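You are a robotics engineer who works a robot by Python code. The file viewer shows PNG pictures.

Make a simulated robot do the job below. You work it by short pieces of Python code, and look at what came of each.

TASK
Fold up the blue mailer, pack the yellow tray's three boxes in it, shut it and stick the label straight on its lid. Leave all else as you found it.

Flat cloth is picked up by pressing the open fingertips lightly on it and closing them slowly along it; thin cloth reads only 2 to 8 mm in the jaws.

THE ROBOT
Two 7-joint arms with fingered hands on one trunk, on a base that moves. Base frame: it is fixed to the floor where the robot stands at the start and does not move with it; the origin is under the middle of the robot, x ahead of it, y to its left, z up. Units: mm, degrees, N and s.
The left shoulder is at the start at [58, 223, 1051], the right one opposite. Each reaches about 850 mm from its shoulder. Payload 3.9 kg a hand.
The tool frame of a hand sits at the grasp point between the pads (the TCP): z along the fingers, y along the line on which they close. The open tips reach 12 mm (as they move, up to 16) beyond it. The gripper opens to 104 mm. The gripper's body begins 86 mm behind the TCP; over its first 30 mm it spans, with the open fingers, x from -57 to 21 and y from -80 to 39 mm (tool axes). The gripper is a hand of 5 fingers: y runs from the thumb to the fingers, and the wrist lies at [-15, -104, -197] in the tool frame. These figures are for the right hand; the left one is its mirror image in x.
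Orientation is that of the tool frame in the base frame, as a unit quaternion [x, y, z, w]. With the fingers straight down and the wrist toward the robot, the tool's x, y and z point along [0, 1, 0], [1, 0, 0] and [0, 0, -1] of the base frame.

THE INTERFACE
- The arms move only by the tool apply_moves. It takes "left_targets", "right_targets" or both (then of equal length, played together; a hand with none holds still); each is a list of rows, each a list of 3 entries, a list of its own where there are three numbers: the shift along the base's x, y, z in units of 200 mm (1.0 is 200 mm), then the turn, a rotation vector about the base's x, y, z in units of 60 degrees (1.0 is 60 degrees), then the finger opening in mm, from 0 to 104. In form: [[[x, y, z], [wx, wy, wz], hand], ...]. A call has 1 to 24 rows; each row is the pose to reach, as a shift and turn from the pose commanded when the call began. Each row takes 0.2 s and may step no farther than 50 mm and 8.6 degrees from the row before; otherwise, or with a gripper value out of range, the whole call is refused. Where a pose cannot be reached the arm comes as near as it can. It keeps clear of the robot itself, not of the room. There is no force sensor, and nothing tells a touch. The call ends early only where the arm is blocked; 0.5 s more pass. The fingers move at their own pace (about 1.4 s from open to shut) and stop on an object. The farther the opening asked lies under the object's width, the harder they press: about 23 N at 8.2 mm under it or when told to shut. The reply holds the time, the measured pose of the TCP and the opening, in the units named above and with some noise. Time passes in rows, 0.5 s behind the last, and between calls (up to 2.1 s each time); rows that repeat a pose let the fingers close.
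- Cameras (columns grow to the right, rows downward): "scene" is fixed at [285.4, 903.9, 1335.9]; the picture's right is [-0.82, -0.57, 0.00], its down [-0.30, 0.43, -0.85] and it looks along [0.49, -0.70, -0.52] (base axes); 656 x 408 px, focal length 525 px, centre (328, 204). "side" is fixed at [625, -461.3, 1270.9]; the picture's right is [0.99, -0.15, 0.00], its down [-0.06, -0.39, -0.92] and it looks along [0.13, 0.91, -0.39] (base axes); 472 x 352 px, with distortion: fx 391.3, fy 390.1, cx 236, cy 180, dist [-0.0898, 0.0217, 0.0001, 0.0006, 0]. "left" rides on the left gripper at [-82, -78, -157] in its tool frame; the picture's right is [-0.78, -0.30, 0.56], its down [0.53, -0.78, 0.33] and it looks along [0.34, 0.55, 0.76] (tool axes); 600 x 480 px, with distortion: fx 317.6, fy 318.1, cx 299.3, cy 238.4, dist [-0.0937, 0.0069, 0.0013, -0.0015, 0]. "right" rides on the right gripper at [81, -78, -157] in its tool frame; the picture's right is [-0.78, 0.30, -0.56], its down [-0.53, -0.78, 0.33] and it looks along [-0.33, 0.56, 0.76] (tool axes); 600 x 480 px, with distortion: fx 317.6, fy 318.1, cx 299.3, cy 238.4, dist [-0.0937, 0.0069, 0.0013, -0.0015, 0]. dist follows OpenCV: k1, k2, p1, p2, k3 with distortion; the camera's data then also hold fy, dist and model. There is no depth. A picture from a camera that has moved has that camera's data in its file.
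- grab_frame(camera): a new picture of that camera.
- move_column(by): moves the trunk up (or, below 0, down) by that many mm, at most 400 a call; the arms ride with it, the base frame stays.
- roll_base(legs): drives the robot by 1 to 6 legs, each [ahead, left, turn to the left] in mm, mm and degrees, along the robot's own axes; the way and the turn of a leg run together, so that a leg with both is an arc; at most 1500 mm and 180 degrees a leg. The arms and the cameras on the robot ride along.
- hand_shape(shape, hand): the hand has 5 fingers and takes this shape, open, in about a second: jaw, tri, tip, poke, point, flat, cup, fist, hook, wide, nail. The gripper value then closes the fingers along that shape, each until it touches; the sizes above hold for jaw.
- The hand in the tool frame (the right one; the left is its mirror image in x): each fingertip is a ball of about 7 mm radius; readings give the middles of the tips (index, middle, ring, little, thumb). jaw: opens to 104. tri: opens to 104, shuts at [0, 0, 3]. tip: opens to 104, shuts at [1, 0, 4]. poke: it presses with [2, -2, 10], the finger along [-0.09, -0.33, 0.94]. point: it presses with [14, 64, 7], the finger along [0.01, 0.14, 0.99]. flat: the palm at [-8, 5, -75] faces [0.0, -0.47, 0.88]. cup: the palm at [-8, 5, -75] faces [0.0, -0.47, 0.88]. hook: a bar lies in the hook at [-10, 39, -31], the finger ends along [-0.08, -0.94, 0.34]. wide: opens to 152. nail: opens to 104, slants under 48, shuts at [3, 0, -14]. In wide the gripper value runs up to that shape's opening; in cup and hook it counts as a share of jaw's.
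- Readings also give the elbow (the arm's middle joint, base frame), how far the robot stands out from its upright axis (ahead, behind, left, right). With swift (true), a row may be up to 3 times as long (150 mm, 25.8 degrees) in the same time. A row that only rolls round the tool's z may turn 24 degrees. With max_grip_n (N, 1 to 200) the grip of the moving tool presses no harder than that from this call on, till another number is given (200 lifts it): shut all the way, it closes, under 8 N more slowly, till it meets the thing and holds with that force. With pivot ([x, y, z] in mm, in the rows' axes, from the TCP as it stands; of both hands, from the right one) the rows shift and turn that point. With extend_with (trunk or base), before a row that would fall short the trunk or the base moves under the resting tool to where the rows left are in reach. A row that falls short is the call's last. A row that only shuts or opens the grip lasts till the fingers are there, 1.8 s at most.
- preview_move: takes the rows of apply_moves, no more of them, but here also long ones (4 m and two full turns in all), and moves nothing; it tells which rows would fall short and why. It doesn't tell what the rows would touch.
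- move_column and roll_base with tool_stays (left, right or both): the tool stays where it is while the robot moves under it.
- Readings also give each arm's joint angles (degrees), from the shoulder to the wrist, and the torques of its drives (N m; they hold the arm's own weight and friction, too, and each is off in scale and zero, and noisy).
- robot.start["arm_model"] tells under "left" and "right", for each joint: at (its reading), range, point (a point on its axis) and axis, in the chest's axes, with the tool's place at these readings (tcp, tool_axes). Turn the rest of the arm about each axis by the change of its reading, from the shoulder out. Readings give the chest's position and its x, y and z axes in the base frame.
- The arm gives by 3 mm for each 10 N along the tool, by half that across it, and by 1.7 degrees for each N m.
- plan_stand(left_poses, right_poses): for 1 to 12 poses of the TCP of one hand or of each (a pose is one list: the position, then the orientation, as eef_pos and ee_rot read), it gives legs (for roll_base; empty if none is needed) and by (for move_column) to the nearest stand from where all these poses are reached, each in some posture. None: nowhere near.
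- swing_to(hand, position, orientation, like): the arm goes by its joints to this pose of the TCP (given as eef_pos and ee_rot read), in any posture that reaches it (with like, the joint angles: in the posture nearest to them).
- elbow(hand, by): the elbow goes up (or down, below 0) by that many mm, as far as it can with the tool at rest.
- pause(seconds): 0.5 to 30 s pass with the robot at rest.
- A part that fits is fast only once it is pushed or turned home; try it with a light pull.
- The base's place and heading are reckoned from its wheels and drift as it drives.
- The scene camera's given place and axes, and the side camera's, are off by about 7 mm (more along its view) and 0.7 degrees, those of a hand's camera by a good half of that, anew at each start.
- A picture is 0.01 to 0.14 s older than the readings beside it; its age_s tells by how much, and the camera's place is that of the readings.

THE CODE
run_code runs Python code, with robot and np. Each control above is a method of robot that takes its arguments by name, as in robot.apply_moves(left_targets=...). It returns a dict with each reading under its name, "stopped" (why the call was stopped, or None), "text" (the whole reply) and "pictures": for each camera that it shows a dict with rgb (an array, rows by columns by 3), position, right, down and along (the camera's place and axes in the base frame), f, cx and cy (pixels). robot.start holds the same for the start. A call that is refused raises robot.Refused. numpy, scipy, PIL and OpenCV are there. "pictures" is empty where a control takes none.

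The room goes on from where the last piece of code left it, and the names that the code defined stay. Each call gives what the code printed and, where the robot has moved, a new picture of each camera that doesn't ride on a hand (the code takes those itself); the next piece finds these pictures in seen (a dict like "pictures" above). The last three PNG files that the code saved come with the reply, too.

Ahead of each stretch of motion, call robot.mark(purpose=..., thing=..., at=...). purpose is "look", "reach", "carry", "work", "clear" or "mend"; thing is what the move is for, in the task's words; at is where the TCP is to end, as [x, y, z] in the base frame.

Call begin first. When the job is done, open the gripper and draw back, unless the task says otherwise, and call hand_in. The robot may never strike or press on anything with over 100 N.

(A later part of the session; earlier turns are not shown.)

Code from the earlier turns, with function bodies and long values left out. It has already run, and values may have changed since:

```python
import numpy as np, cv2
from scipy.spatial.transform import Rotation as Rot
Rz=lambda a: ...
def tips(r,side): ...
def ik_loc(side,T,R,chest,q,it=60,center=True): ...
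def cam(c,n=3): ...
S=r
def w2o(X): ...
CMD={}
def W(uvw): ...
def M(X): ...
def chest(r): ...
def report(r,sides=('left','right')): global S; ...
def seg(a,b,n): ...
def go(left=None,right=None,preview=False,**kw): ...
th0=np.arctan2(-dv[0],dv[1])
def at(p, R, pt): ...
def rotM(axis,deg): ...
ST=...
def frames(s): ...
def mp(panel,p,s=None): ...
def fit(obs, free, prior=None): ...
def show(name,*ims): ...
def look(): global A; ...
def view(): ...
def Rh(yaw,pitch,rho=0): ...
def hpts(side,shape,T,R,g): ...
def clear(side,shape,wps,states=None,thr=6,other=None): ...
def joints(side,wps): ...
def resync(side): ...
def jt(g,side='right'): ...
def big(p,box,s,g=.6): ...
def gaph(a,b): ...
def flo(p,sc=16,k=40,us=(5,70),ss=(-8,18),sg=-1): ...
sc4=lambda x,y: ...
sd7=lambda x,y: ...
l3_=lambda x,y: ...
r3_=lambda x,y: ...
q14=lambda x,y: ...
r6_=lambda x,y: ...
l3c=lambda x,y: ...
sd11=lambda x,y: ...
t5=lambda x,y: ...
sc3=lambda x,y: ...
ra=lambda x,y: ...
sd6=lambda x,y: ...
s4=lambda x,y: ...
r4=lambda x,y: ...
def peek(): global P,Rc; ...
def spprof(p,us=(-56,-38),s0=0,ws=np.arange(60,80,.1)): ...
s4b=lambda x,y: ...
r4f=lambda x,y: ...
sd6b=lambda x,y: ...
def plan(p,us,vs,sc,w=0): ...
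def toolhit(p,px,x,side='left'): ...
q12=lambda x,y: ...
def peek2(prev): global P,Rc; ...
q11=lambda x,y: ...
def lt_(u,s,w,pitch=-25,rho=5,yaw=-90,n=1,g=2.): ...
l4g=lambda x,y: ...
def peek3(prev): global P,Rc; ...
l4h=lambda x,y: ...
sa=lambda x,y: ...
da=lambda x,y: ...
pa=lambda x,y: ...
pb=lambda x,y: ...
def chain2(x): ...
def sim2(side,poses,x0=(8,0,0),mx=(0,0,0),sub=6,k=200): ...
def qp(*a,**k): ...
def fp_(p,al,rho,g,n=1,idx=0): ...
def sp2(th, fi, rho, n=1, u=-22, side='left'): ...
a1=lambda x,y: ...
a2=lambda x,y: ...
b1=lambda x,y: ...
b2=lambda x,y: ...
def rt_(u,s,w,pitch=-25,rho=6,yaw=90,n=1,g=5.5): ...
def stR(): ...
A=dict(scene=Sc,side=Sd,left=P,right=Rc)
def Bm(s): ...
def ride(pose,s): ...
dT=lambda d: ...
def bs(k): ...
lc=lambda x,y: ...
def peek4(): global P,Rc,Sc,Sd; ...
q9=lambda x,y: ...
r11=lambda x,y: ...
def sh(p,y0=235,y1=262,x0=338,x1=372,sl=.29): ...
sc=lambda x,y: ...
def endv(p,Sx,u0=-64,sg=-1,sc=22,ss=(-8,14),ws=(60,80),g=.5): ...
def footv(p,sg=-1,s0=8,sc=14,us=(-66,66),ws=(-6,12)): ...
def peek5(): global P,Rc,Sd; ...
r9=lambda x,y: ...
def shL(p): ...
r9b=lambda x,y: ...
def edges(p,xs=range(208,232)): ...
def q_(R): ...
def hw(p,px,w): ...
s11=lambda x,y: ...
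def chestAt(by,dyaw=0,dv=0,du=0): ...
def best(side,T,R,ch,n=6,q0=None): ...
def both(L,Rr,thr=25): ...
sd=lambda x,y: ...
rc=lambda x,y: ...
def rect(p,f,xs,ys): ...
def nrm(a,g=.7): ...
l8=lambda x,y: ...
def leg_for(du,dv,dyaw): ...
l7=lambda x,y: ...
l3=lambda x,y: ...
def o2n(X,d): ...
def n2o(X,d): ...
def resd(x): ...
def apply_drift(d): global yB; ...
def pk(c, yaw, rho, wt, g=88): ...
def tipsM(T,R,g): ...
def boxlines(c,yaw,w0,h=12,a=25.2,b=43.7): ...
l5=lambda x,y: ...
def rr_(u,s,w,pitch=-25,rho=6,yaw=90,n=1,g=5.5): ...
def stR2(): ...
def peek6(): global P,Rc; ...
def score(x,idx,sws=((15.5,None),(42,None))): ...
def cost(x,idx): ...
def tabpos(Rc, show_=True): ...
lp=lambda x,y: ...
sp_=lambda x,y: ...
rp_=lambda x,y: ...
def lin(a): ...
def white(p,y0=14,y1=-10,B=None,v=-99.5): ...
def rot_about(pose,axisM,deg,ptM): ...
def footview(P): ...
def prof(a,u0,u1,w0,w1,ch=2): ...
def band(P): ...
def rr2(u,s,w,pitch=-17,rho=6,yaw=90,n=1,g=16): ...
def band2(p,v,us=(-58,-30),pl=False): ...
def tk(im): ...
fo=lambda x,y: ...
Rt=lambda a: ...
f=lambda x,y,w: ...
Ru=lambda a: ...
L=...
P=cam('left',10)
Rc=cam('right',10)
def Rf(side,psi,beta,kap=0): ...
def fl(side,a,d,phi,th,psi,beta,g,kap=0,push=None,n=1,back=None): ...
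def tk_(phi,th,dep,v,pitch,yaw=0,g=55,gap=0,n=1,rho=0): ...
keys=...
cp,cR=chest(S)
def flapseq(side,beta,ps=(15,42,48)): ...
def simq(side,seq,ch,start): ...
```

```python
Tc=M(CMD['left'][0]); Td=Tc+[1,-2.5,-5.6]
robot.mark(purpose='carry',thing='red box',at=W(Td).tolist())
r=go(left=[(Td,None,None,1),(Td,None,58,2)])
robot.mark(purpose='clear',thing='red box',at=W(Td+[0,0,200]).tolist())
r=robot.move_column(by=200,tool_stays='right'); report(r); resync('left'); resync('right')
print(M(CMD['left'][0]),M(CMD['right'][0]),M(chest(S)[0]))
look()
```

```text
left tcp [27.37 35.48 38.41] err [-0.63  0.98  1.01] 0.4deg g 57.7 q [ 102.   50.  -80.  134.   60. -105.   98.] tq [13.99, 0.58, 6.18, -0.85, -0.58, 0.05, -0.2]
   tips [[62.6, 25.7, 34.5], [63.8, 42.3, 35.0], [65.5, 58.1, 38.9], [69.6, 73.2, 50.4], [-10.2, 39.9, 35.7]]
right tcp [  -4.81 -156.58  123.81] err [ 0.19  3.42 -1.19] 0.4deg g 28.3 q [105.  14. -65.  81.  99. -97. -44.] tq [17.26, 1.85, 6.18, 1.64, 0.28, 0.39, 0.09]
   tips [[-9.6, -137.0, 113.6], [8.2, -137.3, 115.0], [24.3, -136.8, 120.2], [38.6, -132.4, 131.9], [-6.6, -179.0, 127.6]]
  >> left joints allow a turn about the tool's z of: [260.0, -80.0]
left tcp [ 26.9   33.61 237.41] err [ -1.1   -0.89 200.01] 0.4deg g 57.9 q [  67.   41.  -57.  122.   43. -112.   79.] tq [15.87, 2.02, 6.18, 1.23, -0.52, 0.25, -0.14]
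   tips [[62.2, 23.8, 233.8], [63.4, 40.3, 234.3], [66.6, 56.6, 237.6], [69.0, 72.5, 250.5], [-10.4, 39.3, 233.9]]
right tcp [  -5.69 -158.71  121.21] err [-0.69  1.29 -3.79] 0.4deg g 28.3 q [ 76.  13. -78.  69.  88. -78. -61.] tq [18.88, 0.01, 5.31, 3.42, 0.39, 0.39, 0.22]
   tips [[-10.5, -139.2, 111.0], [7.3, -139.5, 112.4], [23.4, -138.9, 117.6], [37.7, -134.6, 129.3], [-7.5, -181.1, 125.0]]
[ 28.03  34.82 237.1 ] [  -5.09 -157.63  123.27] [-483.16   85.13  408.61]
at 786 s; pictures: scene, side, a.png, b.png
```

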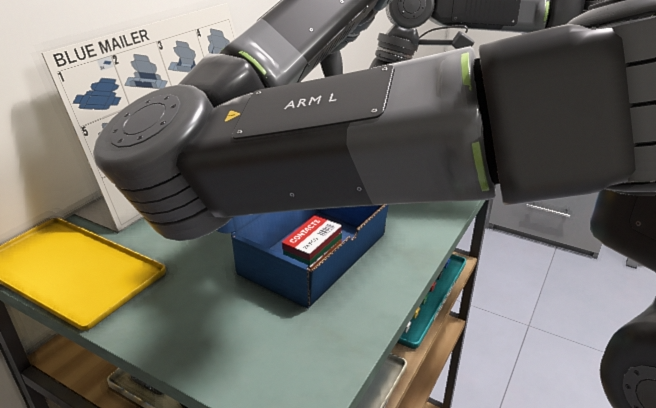

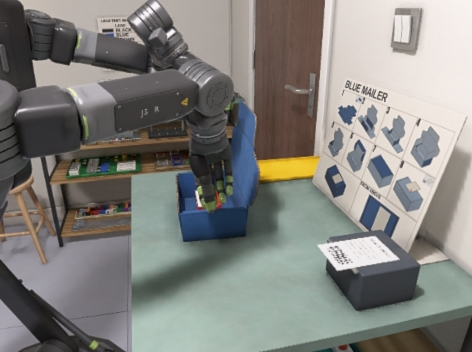

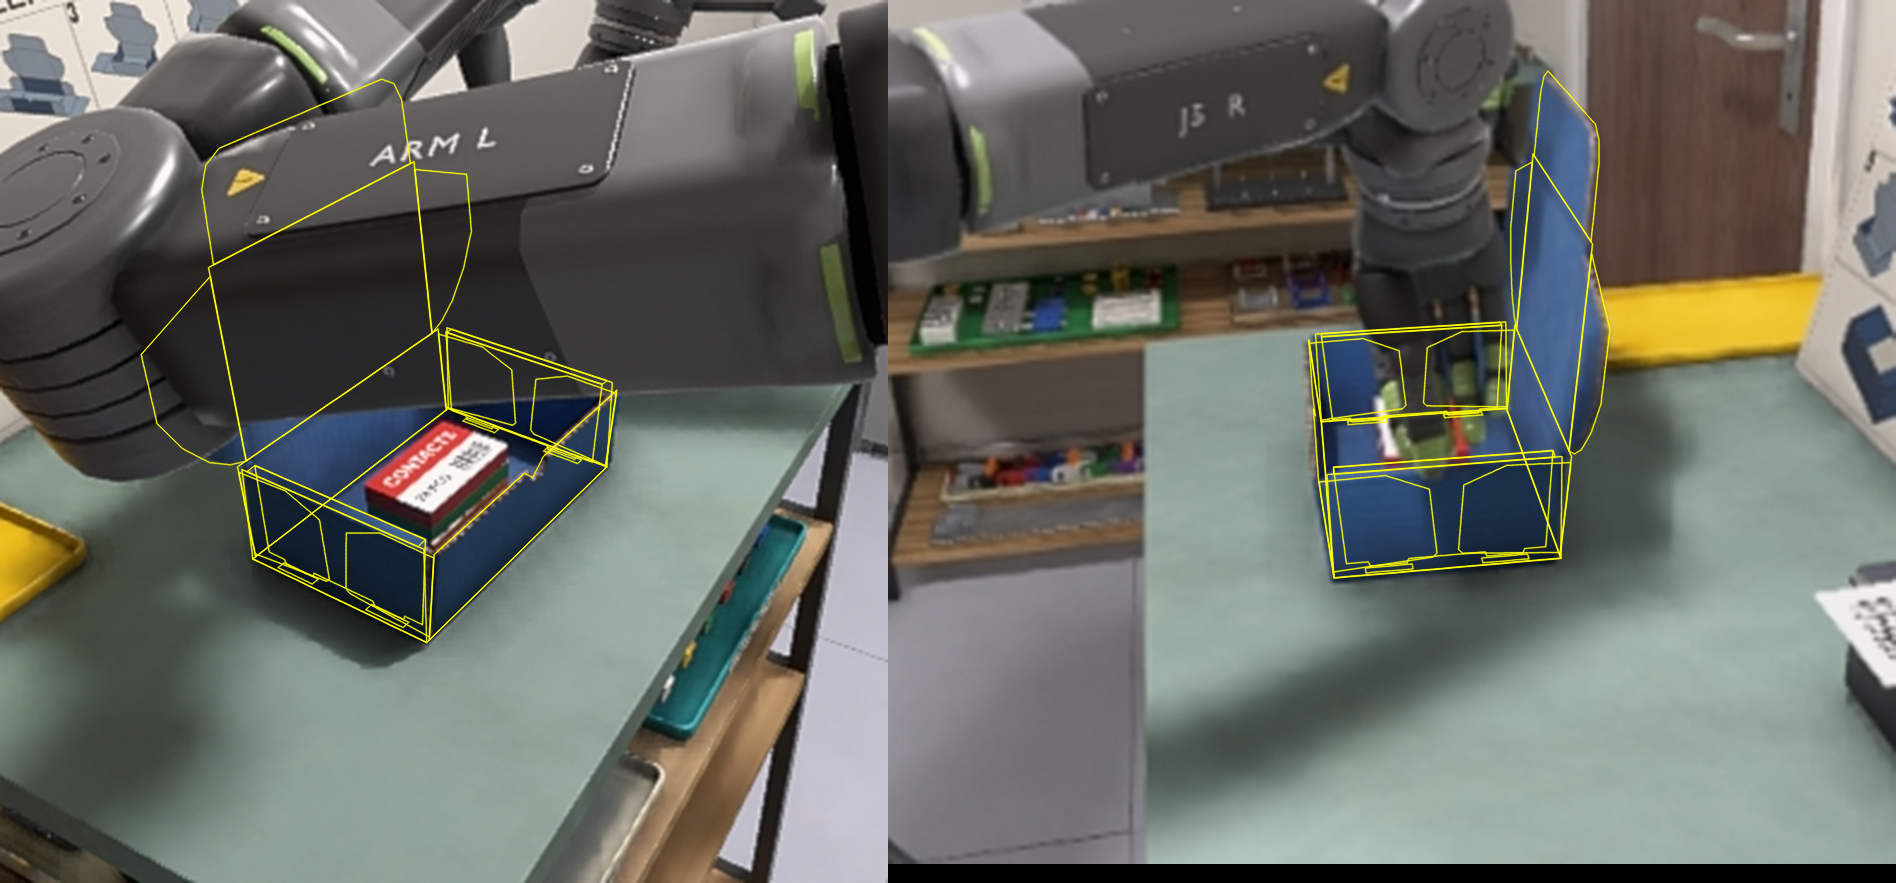

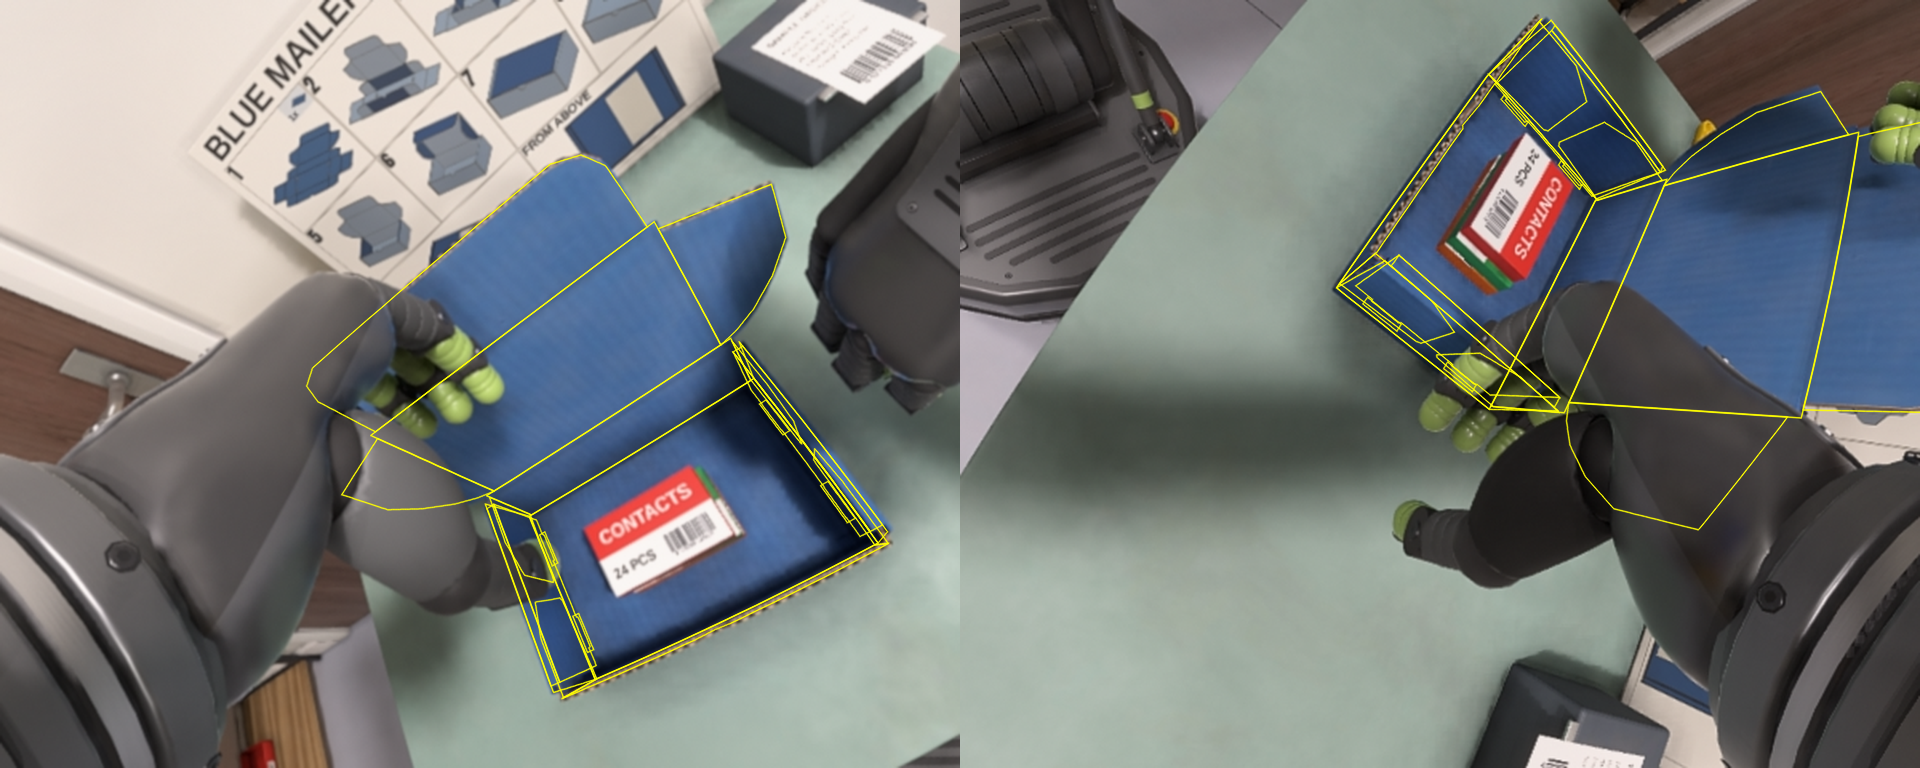

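```python
BET=40
def back(p,d): return (p[0]-(Rz(th0).T@p[1])[:,2]*d,)+tuple(p[1:])
def mid(Ra,Rb,k): return Rot.from_rotvec(Rot.from_matrix(Rb@Ra.T).as_rotvec()*k).as_matrix()@Ra
pl=fl('left',88,44,0,0,10,BET,34); pr=fl('right',88,44,0,0,10,BET,34)
print(pl[0].round(),pr[0].round(),back(pl,38)[0].round(),back(pr,38)[0].round())
Rl0,Rr0=CMD['left'][1],CMD['right'][1]
L=[((26,150,232),mid(Rl0,pl[1],.4),45),((55,212,212),mid(Rl0,pl[1],.75),36),back(pl,44)[:3],back(pl,12)[:3]]
Rr=[((10,-178,150),mid(Rr0,pr[1],.35),30),((45,-180,175),mid(Rr0,pr[1],.75),34),back(pr,44)[:3],back(pr,12)[:3]]
clear('left','jaw',L,None,14); clear('right','jaw',Rr,None,14)
def flapseq(side):
    o=[]
    for ph in (12,25,38,50): o.append(fl(side,88,44,ph,0,10+22*ph/50,BET,0))
    for ph,g in ((62,24),(78,48),(96,66)): o.append(fl(side,90,42,ph,0,32+4*(ph-50)/46,BET,g,push=0))
    for th in (18,36,53): o.append(fl(side,90,42,96,th,36,BET,66,kap=th*.2,push=0))
    return o
go(left=L+[pl]+flapseq('left'),right=Rr+[pr]+flapseq('right'),preview=True)
joints('left',L+[pl]+flapseq('left')); joints('right',Rr+[pr]+flapseq('right'))
```

```text
[121. 164. 157.] [  98. -122.  157.] [119. 193. 181.] [  91. -150.  181.]
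0 wp 0 {}
1 wp 0 {}
2 wp 0 {}
3 wp 0 {}
4 wp 1 {}
5 wp 1 {}
6 wp 1 {}
7 wp 2 {}
8 wp 2 {}
9 wp 2 {}
10 wp 3 {'dustL': (13.3, 'i2')}
0 wp 0 {}
1 wp 0 {}
2 wp 0 {}
3 wp 0 {}
4 wp 0 {}
5 wp 0 {}
6 wp 1 {}
7 wp 1 {}
8 wp 1 {}
9 wp 1 {}
10 wp 1 {}
11 wp 1 {}
12 wp 2 {}
13 wp 2 {}
14 wp 2 {}
15 wp 2 {}
16 wp 3 {'dustR': (13.3, 'i2')}
28 rows: every row is in reach
left fingertips at the last pose, as now bent (base frame): [[666.0, 452.0, 918.0], [662.0, 461.0, 904.0], [657.0, 473.0, 893.0], [648.0, 489.0, 887.0], [606.0, 413.0, 902.0]]
right fingertips at the last pose, as now bent (base frame): [[655.0, 263.0, 916.0], [652.0, 254.0, 902.0], [646.0, 243.0, 891.0], [639.0, 225.0, 885.0], [618.0, 285.0, 905.0]]
0 [94, 56, -90, 127, 55, -89, 95] 0.0 [-54. 407. 422.]
1 [88, 65, -84, 132, 53, -85, 93] 0.0 [-79. 451. 404.]
2 [78, 74, -74, 135, 53, -79, 92] 0.0 [-113.  492.  391.]
3 [67, 83, -65, 137, 53, -69, 91] 0.0 [-154.  528.  394.]
4 [57, 91, -60, 135, 52, -56, 92] 0.0 [-187.  550.  411.]
5 [52, 97, -62, 133, 51, -41, 95] 0.0 [-214.  563.  433.]
6 [52, 102, -68, 130, 50, -28, 97] 0.0 [-233.  570.  446.]
7 [52, 99, -70, 125, 47, -24, 100] 0.0 [-220.  566.  435.]
8 [50, 96, -70, 120, 44, -19, 105] 0.0 [-207.  560.  423.]
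9 [47, 92, -68, 115, 40, -14, 110] 0.0 [-193.  554.  411.]
10 [30, 87, -52, 114, 31, -17, 116] 0.0 [-178.  544.  385.]
11 [10, 82, -30, 113, 36, -21, 108] 0.0 [-180.  541.  356.]
12 [-9, 65, -1, 118, 38, -37, 94] 0.0 [-218.  532.  270.]
13 [-8, 46, 8, 123, 32, -53, 84] 0.0 [-254.  485.  184.]
14 [-6, 35, 10, 128, 23, -62, 82] 0.0 [-274.  440.  142.]
15 [-5, 27, 9, 131, 14, -68, 83] 0.0 [-286.  406.  119.]
16 [-7, 24, 8, 134, 10, -70, 83] 0.0 [-303.  394.  111.]
17 [-7, 20, 4, 137, 3, -73, 85] 0.0 [-313.  376.  102.]
18 [-6, 17, 0, 138, -4, -76, 86] 0.0 [-318.  356.   95.]
19 [-15, 15, -2, 140, -11, -66, 89] 0.0 [-370.  370.   99.]
20 [-24, 13, -4, 139, -20, -53, 94] 0.0 [-416.  383.  110.]
21 [-29, 10, -5, 134, -29, -41, 99] 0.0 [-451.  381.  119.]
0 [76, 13, -77, 67, 91, -77, -58] 0.0 [-294. -324.  334.]
1 [76, 14, -75, 65, 92, -77, -55] 0.0 [-297. -327.  330.]
2 [75, 15, -72, 64, 93, -76, -51] 0.0 [-301. -330.  325.]
3 [73, 15, -70, 63, 94, -76, -47] 0.0 [-305. -333.  320.]
4 [72, 16, -67, 63, 94, -75, -43] 0.0 [-310. -336.  315.]
5 [71, 17, -64, 63, 94, -74, -39] 0.0 [-315. -339.  309.]
6 [69, 17, -61, 62, 94, -73, -33] 0.0 [-319. -340.  301.]
7 [67, 18, -58, 63, 93, -71, -27] 0.0 [-323. -340.  293.]
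8 [66, 18, -55, 63, 92, -69, -21] 0.0 [-328. -341.  285.]
9 [64, 19, -53, 65, 90, -67, -14] 0.0 [-334. -342.  276.]
10 [62, 19, -51, 66, 89, -64, -7] 0.0 [-340. -343.  268.]
11 [60, 20, -49, 68, 87, -61, 1] 0.0 [-346. -344.  260.]
12 [59, 19, -49, 69, 84, -58, 9] 0.0 [-347. -340.  255.]
13 [58, 19, -49, 70, 81, -54, 18] 0.0 [-347. -337.  251.]
14 [58, 18, -50, 71, 78, -50, 27] 0.0 [-347. -336.  249.]
15 [58, 18, -52, 73, 73, -46, 39] 0.0 [-346. -334.  248.]
16 [57, 16, -55, 71, 72, -43, 40] 0.0 [-340. -323.  243.]
17 [57, 15, -57, 70, 71, -41, 41] 0.0 [-337. -319.  242.]
18 [56, 18, -59, 78, 59, -40, 56] 0.0 [-350. -328.  236.]
19 [53, 18, -57, 85, 46, -43, 70] 0.0 [-361. -327.  222.]
20 [48, 17, -54, 90, 33, -49, 80] 0.0 [-370. -315.  203.]
21 [44, 15, -52, 95, 23, -54, 87] 0.0 [-375. -298.  185.]
22 [41, 14, -50, 99, 19, -57, 88] 0.0 [-386. -290.  172.]
23 [38, 13, -51, 103, 14, -61, 91] 0.0 [-391. -277.  160.]
24 [36, 10, -52, 105, 9, -65, 94] 0.0 [-392. -261.  151.]
25 [27, 11, -49, 110, 2, -60, 91] 0.0 [-433. -247.  123.]
26 [18, 12, -47, 112, -5, -53, 89] 0.0 [-476. -229.  103.]
27 [11, 12, -45, 110, -10, -43, 88] 0.0 [-510. -211.   92.]
at 786 s; pictures: scene, side
```

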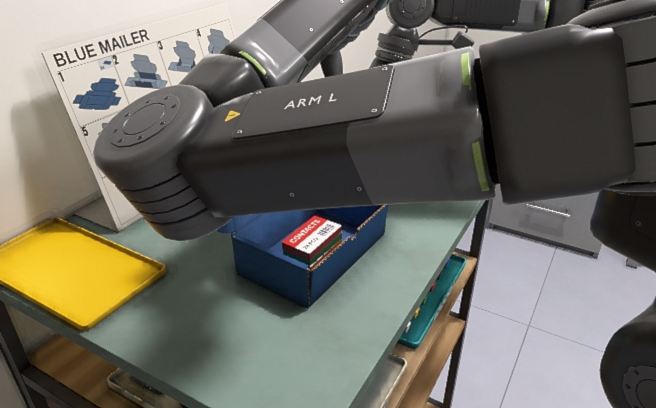

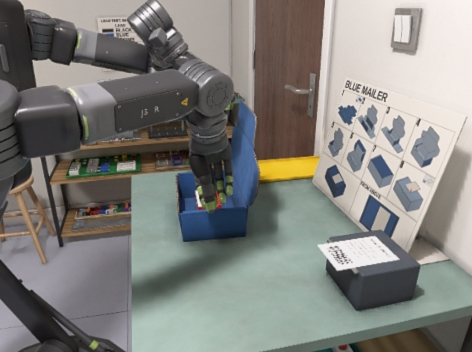

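```python
robot.mark(purpose='reach',thing='blue mailer, dust flaps',at=W(pl[0]).tolist())
L[-1]=back(pl,4)[:3]; Rr[-1]=back(pr,4)[:3]
r=go(left=L,right=Rr)
look()
```

```text
left tcp [120.96 166.48 160.01] err [-0.23 -0.39  0.76] 0.6deg g 36.1 q [ 38.  86. -60. 114.  30. -19. 118.] tq [8.64, 10.82, 7.34, 0.93, -0.15, 0.88, -0.28]
   tips [[146.0, 161.3, 162.1], [144.1, 173.6, 148.6], [144.0, 185.8, 139.1], [144.2, 205.4, 134.8], [95.6, 161.6, 158.1]]
right tcp [  98.05 -125.12  157.31] err [ 0.45 -0.39 -1.94] 0.6deg g 32.5 q [ 64.  19. -69.  71.  79. -35.  44.] tq [18.47, 0.81, 5.84, 4.03, 0.16, 1.06, 0.15]
   tips [[122.6, -124.4, 159.4], [120.4, -134.7, 146.6], [117.6, -148.5, 136.5], [114.3, -166.9, 132.6], [74.8, -116.0, 156.1]]
  >> left joints allow a turn about the tool's z of: [10.0, -140.0]
  >> right joints allow a turn about the tool's z of: [90.0, -60.0]
at 791 s; pictures: scene, side, a.png, b.png
```

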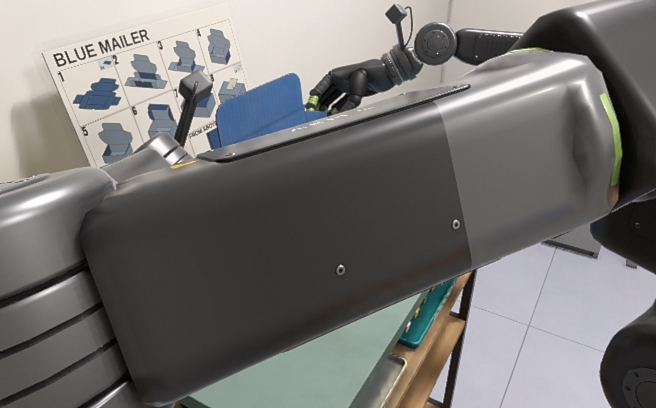

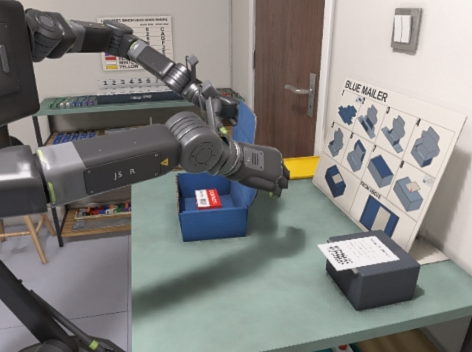

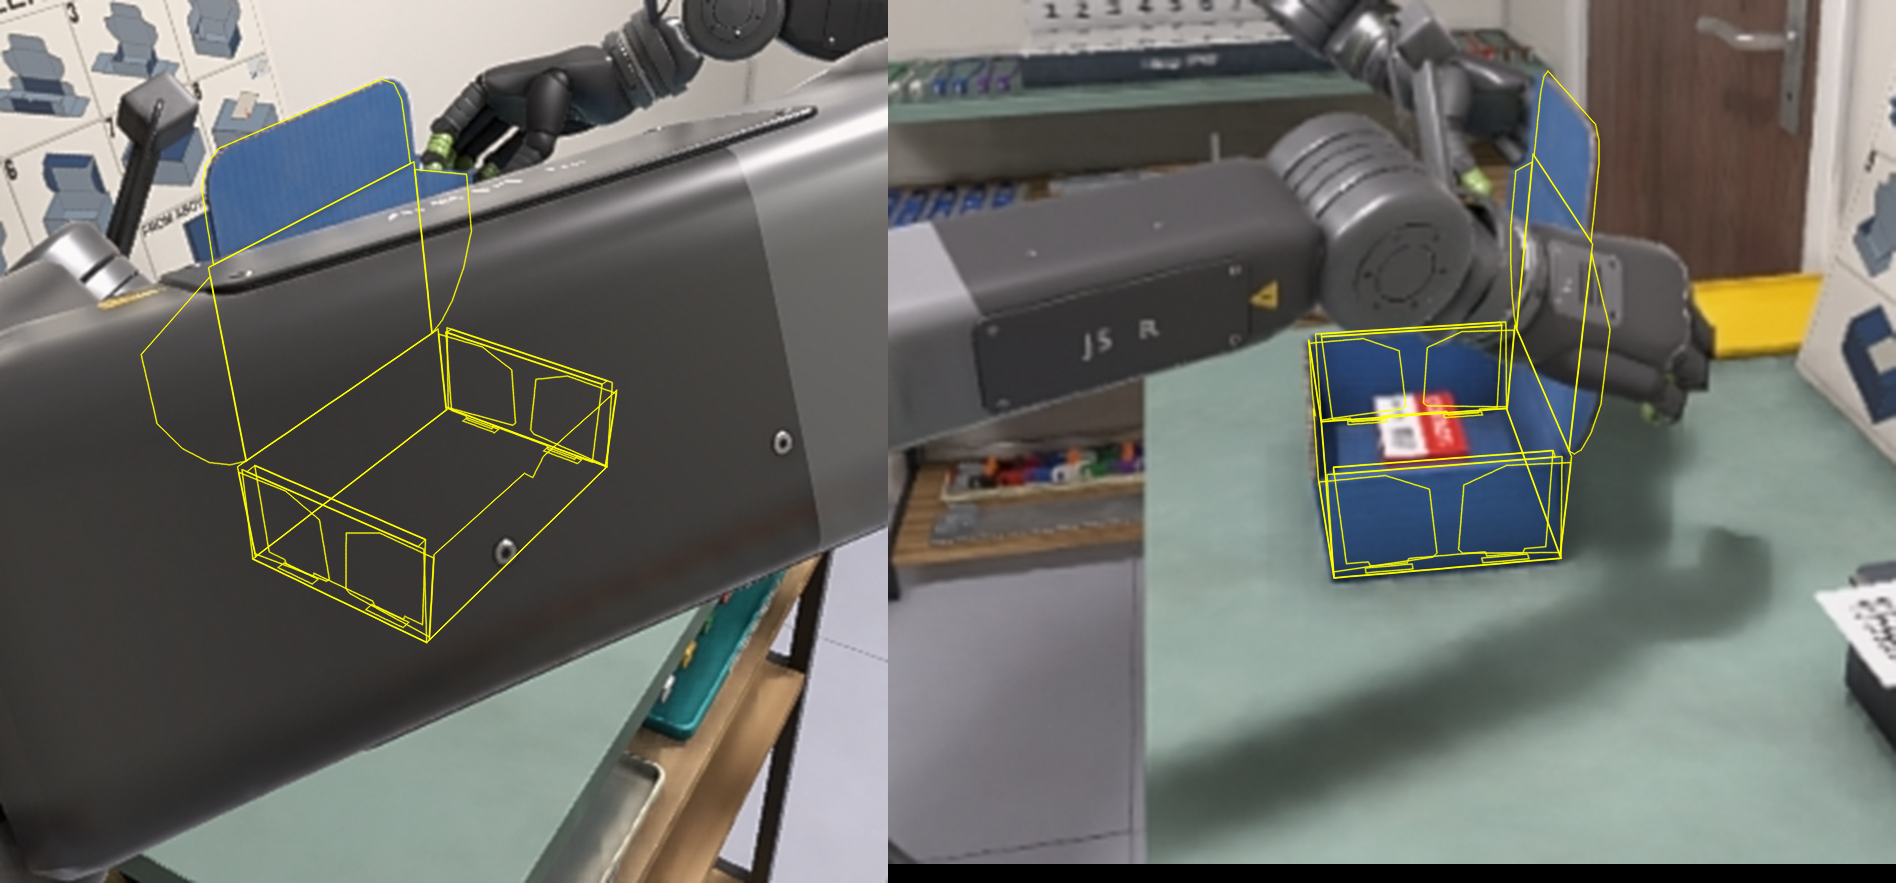

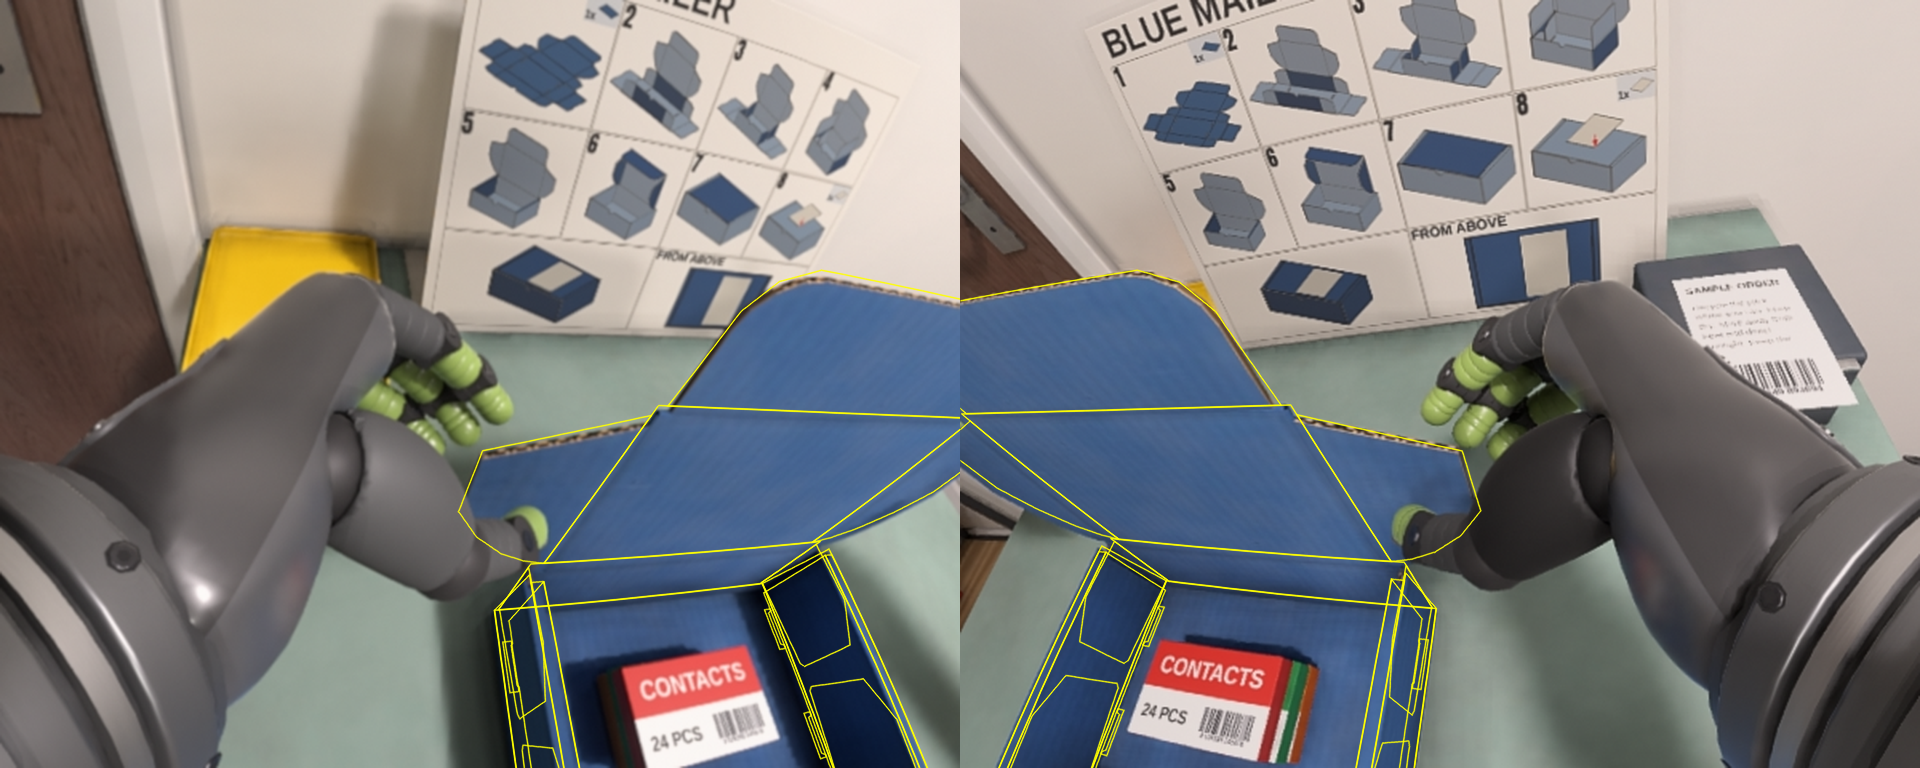

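```python
PRboard2=cam('right',30); PLboard2=cam('left',20)
sl,sr=flapseq('left'),flapseq('right')
robot.mark(purpose='work',thing='blue mailer, dust flaps',at=W(sl[3][0]).tolist())
r=go(left=[(pl[0],pl[1],8,1),(None,None,0,3)],right=[(pr[0],pr[1],8,1),(None,None,0,3)],max_grip_n=6)
if max(S['left_grip_width'],S['right_grip_width'])<9:
    r=go(left=[p[:3]+(2,) for p in sl[:4]],right=[p[:3]+(2,) for p in sr[:4]])
    ST['dustL']=ST['dustR']=50
look()
```

```text
left tcp [121.26 162.95 157.31] err [-0.22 -0.88  0.63] 0.6deg g 4.1 q [ 38.  85. -60. 114.  29. -19. 118.] tq [8.15, 9.37, 7.3, 1.77, -0.15, 0.76, -0.21]
   tips [[128.6, 156.1, 159.4], [129.1, 168.6, 147.4], [122.5, 180.8, 135.0], [122.6, 200.3, 131.6], [113.2, 161.1, 156.2]]
right tcp [  98.49 -119.94  155.91] err [ 0.12  1.83 -0.77] 0.7deg g 0.0 q [ 64.  19. -69.  71.  78. -35.  44.] tq [18.82, 0.41, 6.85, 4.78, 0.29, 1.23, 0.22]
   tips [[107.0, -115.4, 157.6], [105.1, -125.0, 145.4], [99.5, -138.4, 134.7], [94.2, -157.5, 131.5], [91.0, -115.6, 153.9]]
  >> left joints allow a turn about the tool's z of: [10.0, -140.0]
  >> right joints allow a turn about the tool's z of: [90.0, -10.0]
left tcp [ 85.32 155.78 161.41] err [-0.3   4.37  1.61] 0.5deg g 2.1 q [ 31.  80. -56. 131.   5. -58. 149.] tq [9.52, 6.52, 7.14, 3.66, -0.96, 1.46, -0.11]
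   tips [[95.0, 153.7, 162.9], [90.4, 163.7, 150.5], [79.7, 173.0, 139.3], [71.4, 189.6, 137.3], [78.6, 151.0, 160.2]]
right tcp [  64.66 -105.91  160.21] err [-0.31 -2.16  0.41] 0.5deg g 1.3 q [ 53.  21. -64.  95.  25. -50.  99.] tq [14.9, -3.06, 4.81, 7.7, 0.11, 1.54, 0.08]
   tips [[77.3, -106.0, 162.4], [66.5, -113.6, 150.1], [57.2, -121.6, 139.4], [46.5, -138.9, 135.6], [61.2, -99.9, 159.7]]
  >> left joints allow a turn about the tool's z of: [60.0, -90.0]
  >> right joints allow a turn about the tool's z of: [150.0, -150.0]
at 796 s; pictures: scene, side, a.png, b.png
```

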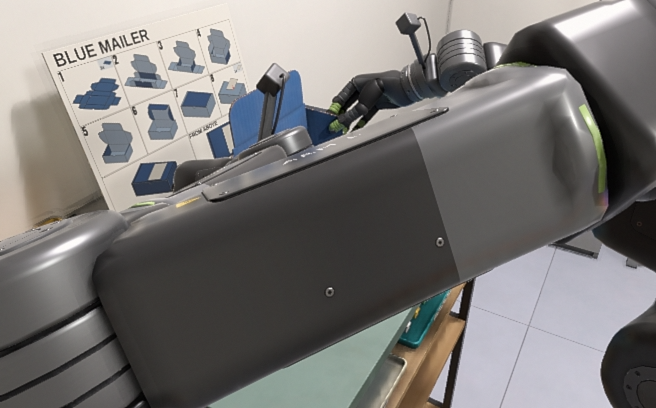

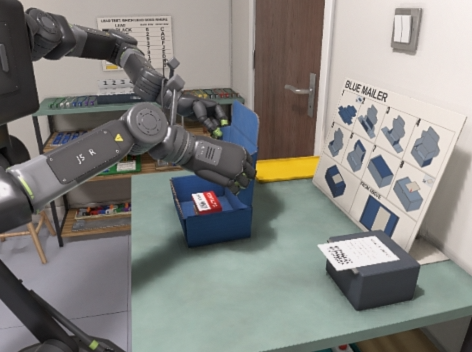

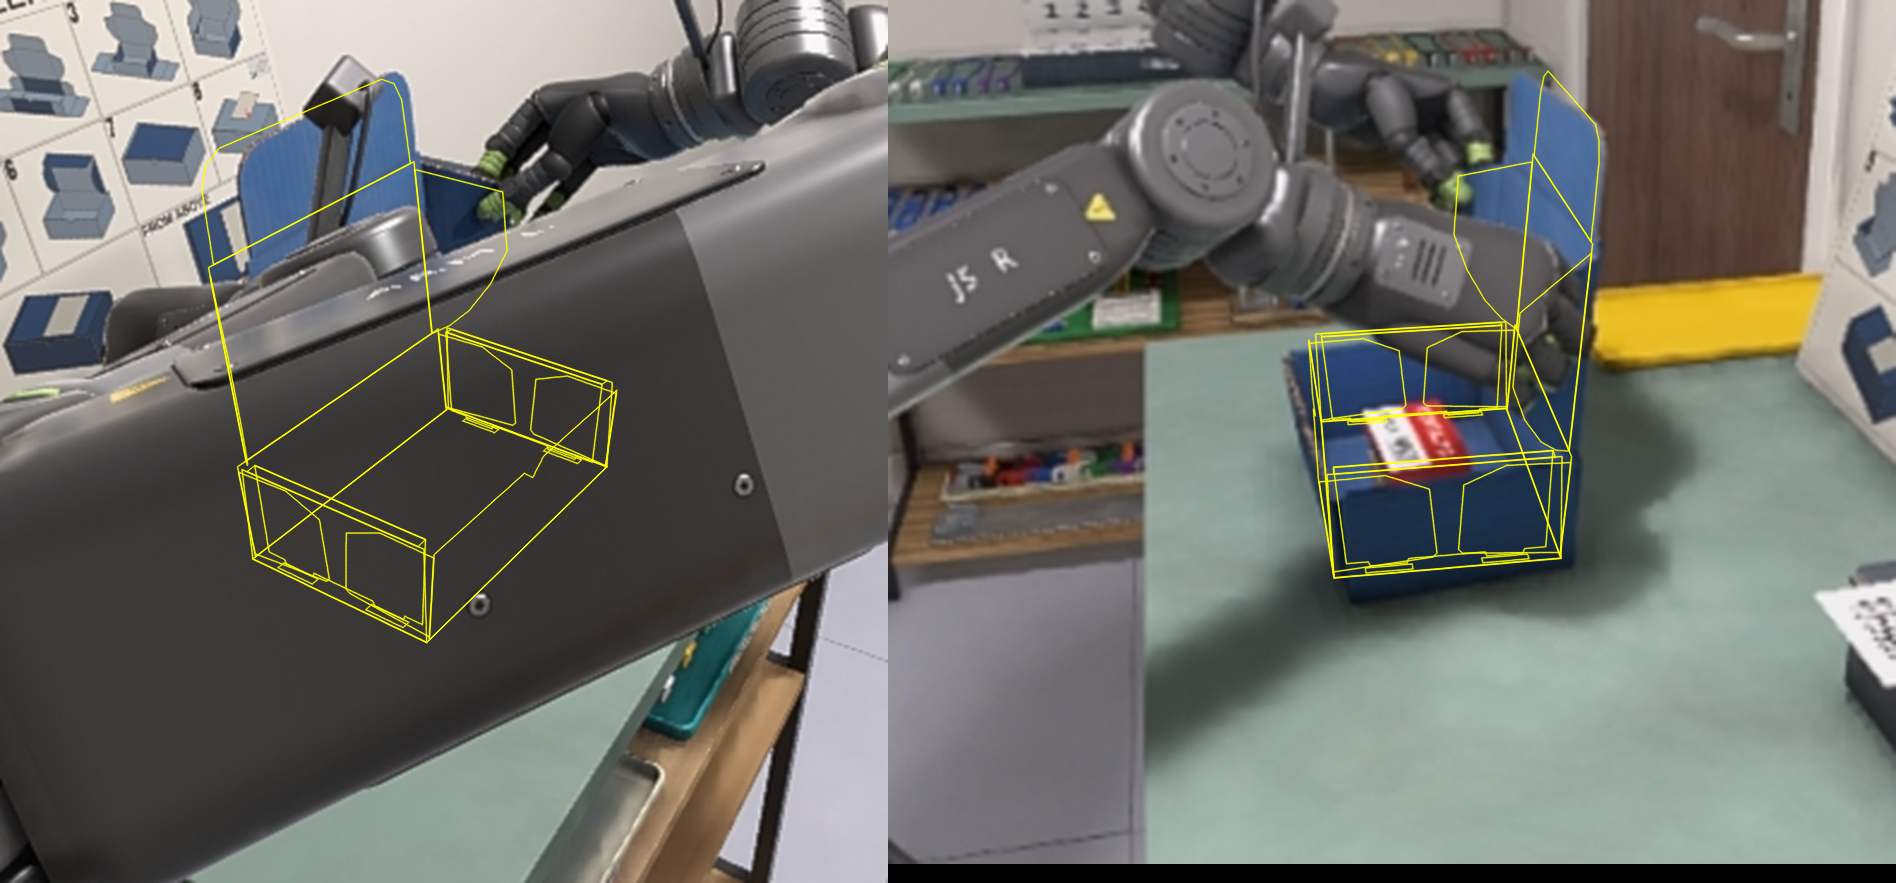

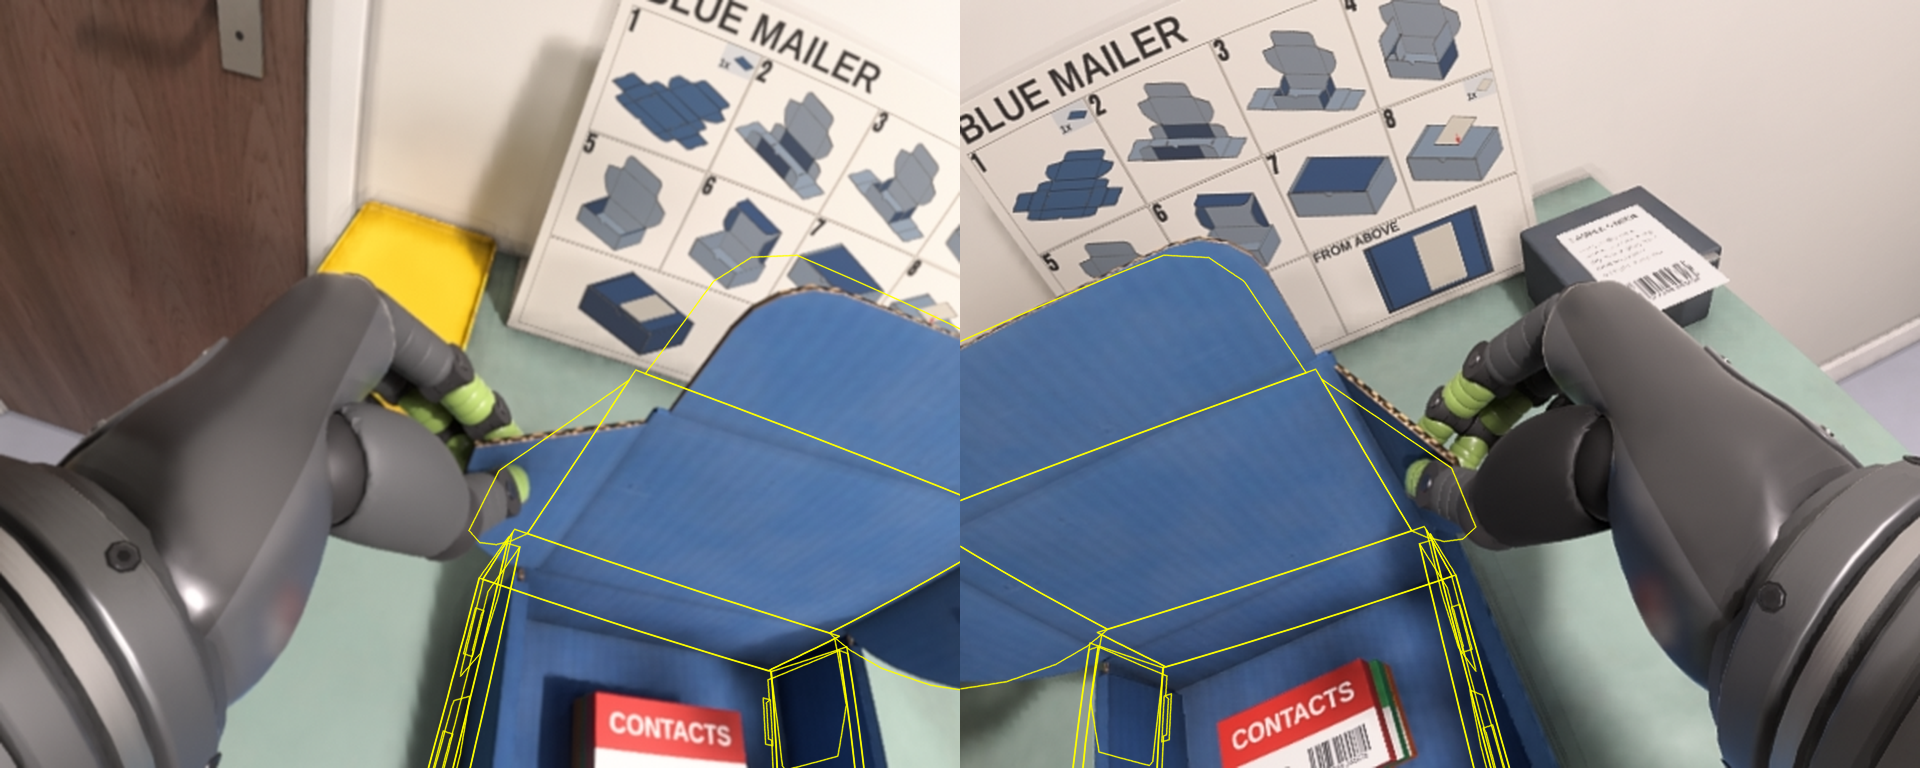

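```python
obs=[(A['left'],b1(656,408),'lid',(264,97,-1)),(A['left'],b1(478,443),'dustL',(236,155.3,-1)),(A['left'],b1(521,574),'back',(135.5,102,0)),(A['left'],b1(784,672),'base',(67,-99.5)),(A['left'],b1(850,640),'back',(135.5,-102,0)),
     (A['right'],b2(1331,352),'lid',(264,-97,-1)),(A['right'],b2(1457,462),'dustR',(236,-155.3,-1)),(A['right'],b2(1105,666),'back',(135.5,102,0)),(A['right'],b2(1182,694),'base',(67,99.5)),
     (A['side'],a2(1349,601),'base',(-68,-107,-2)),(A['side'],a2(1574,566),'base',(68,-107,-2)),(A['side'],a2(1284,357),'front',(-134,104.5,-1))]
fit(obs,['u','v','yaw','w','tilt','roll','lid','dustL','dustR']); yB=ST['yaw']; view()
def infl(side):
    F=frames(ST)['dustL' if side=='left' else 'dustR']; X=M(tips(S,side)); Y=(X-F[:3,3])@F[:3,:3]; return np.c_[Y[:,0]-135.5,abs(Y[:,1])-97,Y[:,2]+1].round(1)[[0,1,2,4]].tolist()
print(infl('left'),infl('right'))
```

```text
{'u': 16.3, 'v': 11.2, 'yaw': 1.6, 'w': 0.4, 'tilt': 1.5, 'roll': -0.0, 'lid': -3.5, 'dustL': 11.7, 'dustR': 63.0} res [[0.3, -0.1], [-0.2, 0.0], [5.0, -0.0], [-5.4, -0.3], [0.5, -0.9], [-1.0, 0.4], [-0.1, -0.1], [0.7, -0.3], [0.0, -0.1], [-2.5, 0.9], [-2.2, -0.2], [-2.4, 0.4]]
[[94.0, 42.5, -6.3], [81.1, 53.0, -5.7], [68.7, 64.2, 1.1], [89.2, 43.6, 9.9]] [[90.2, 33.4, -6.6], [76.6, 45.1, -8.8], [64.8, 55.7, -12.1], [85.5, 44.2, 6.3]]
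at 796 s; pictures: a.png, b.png
```

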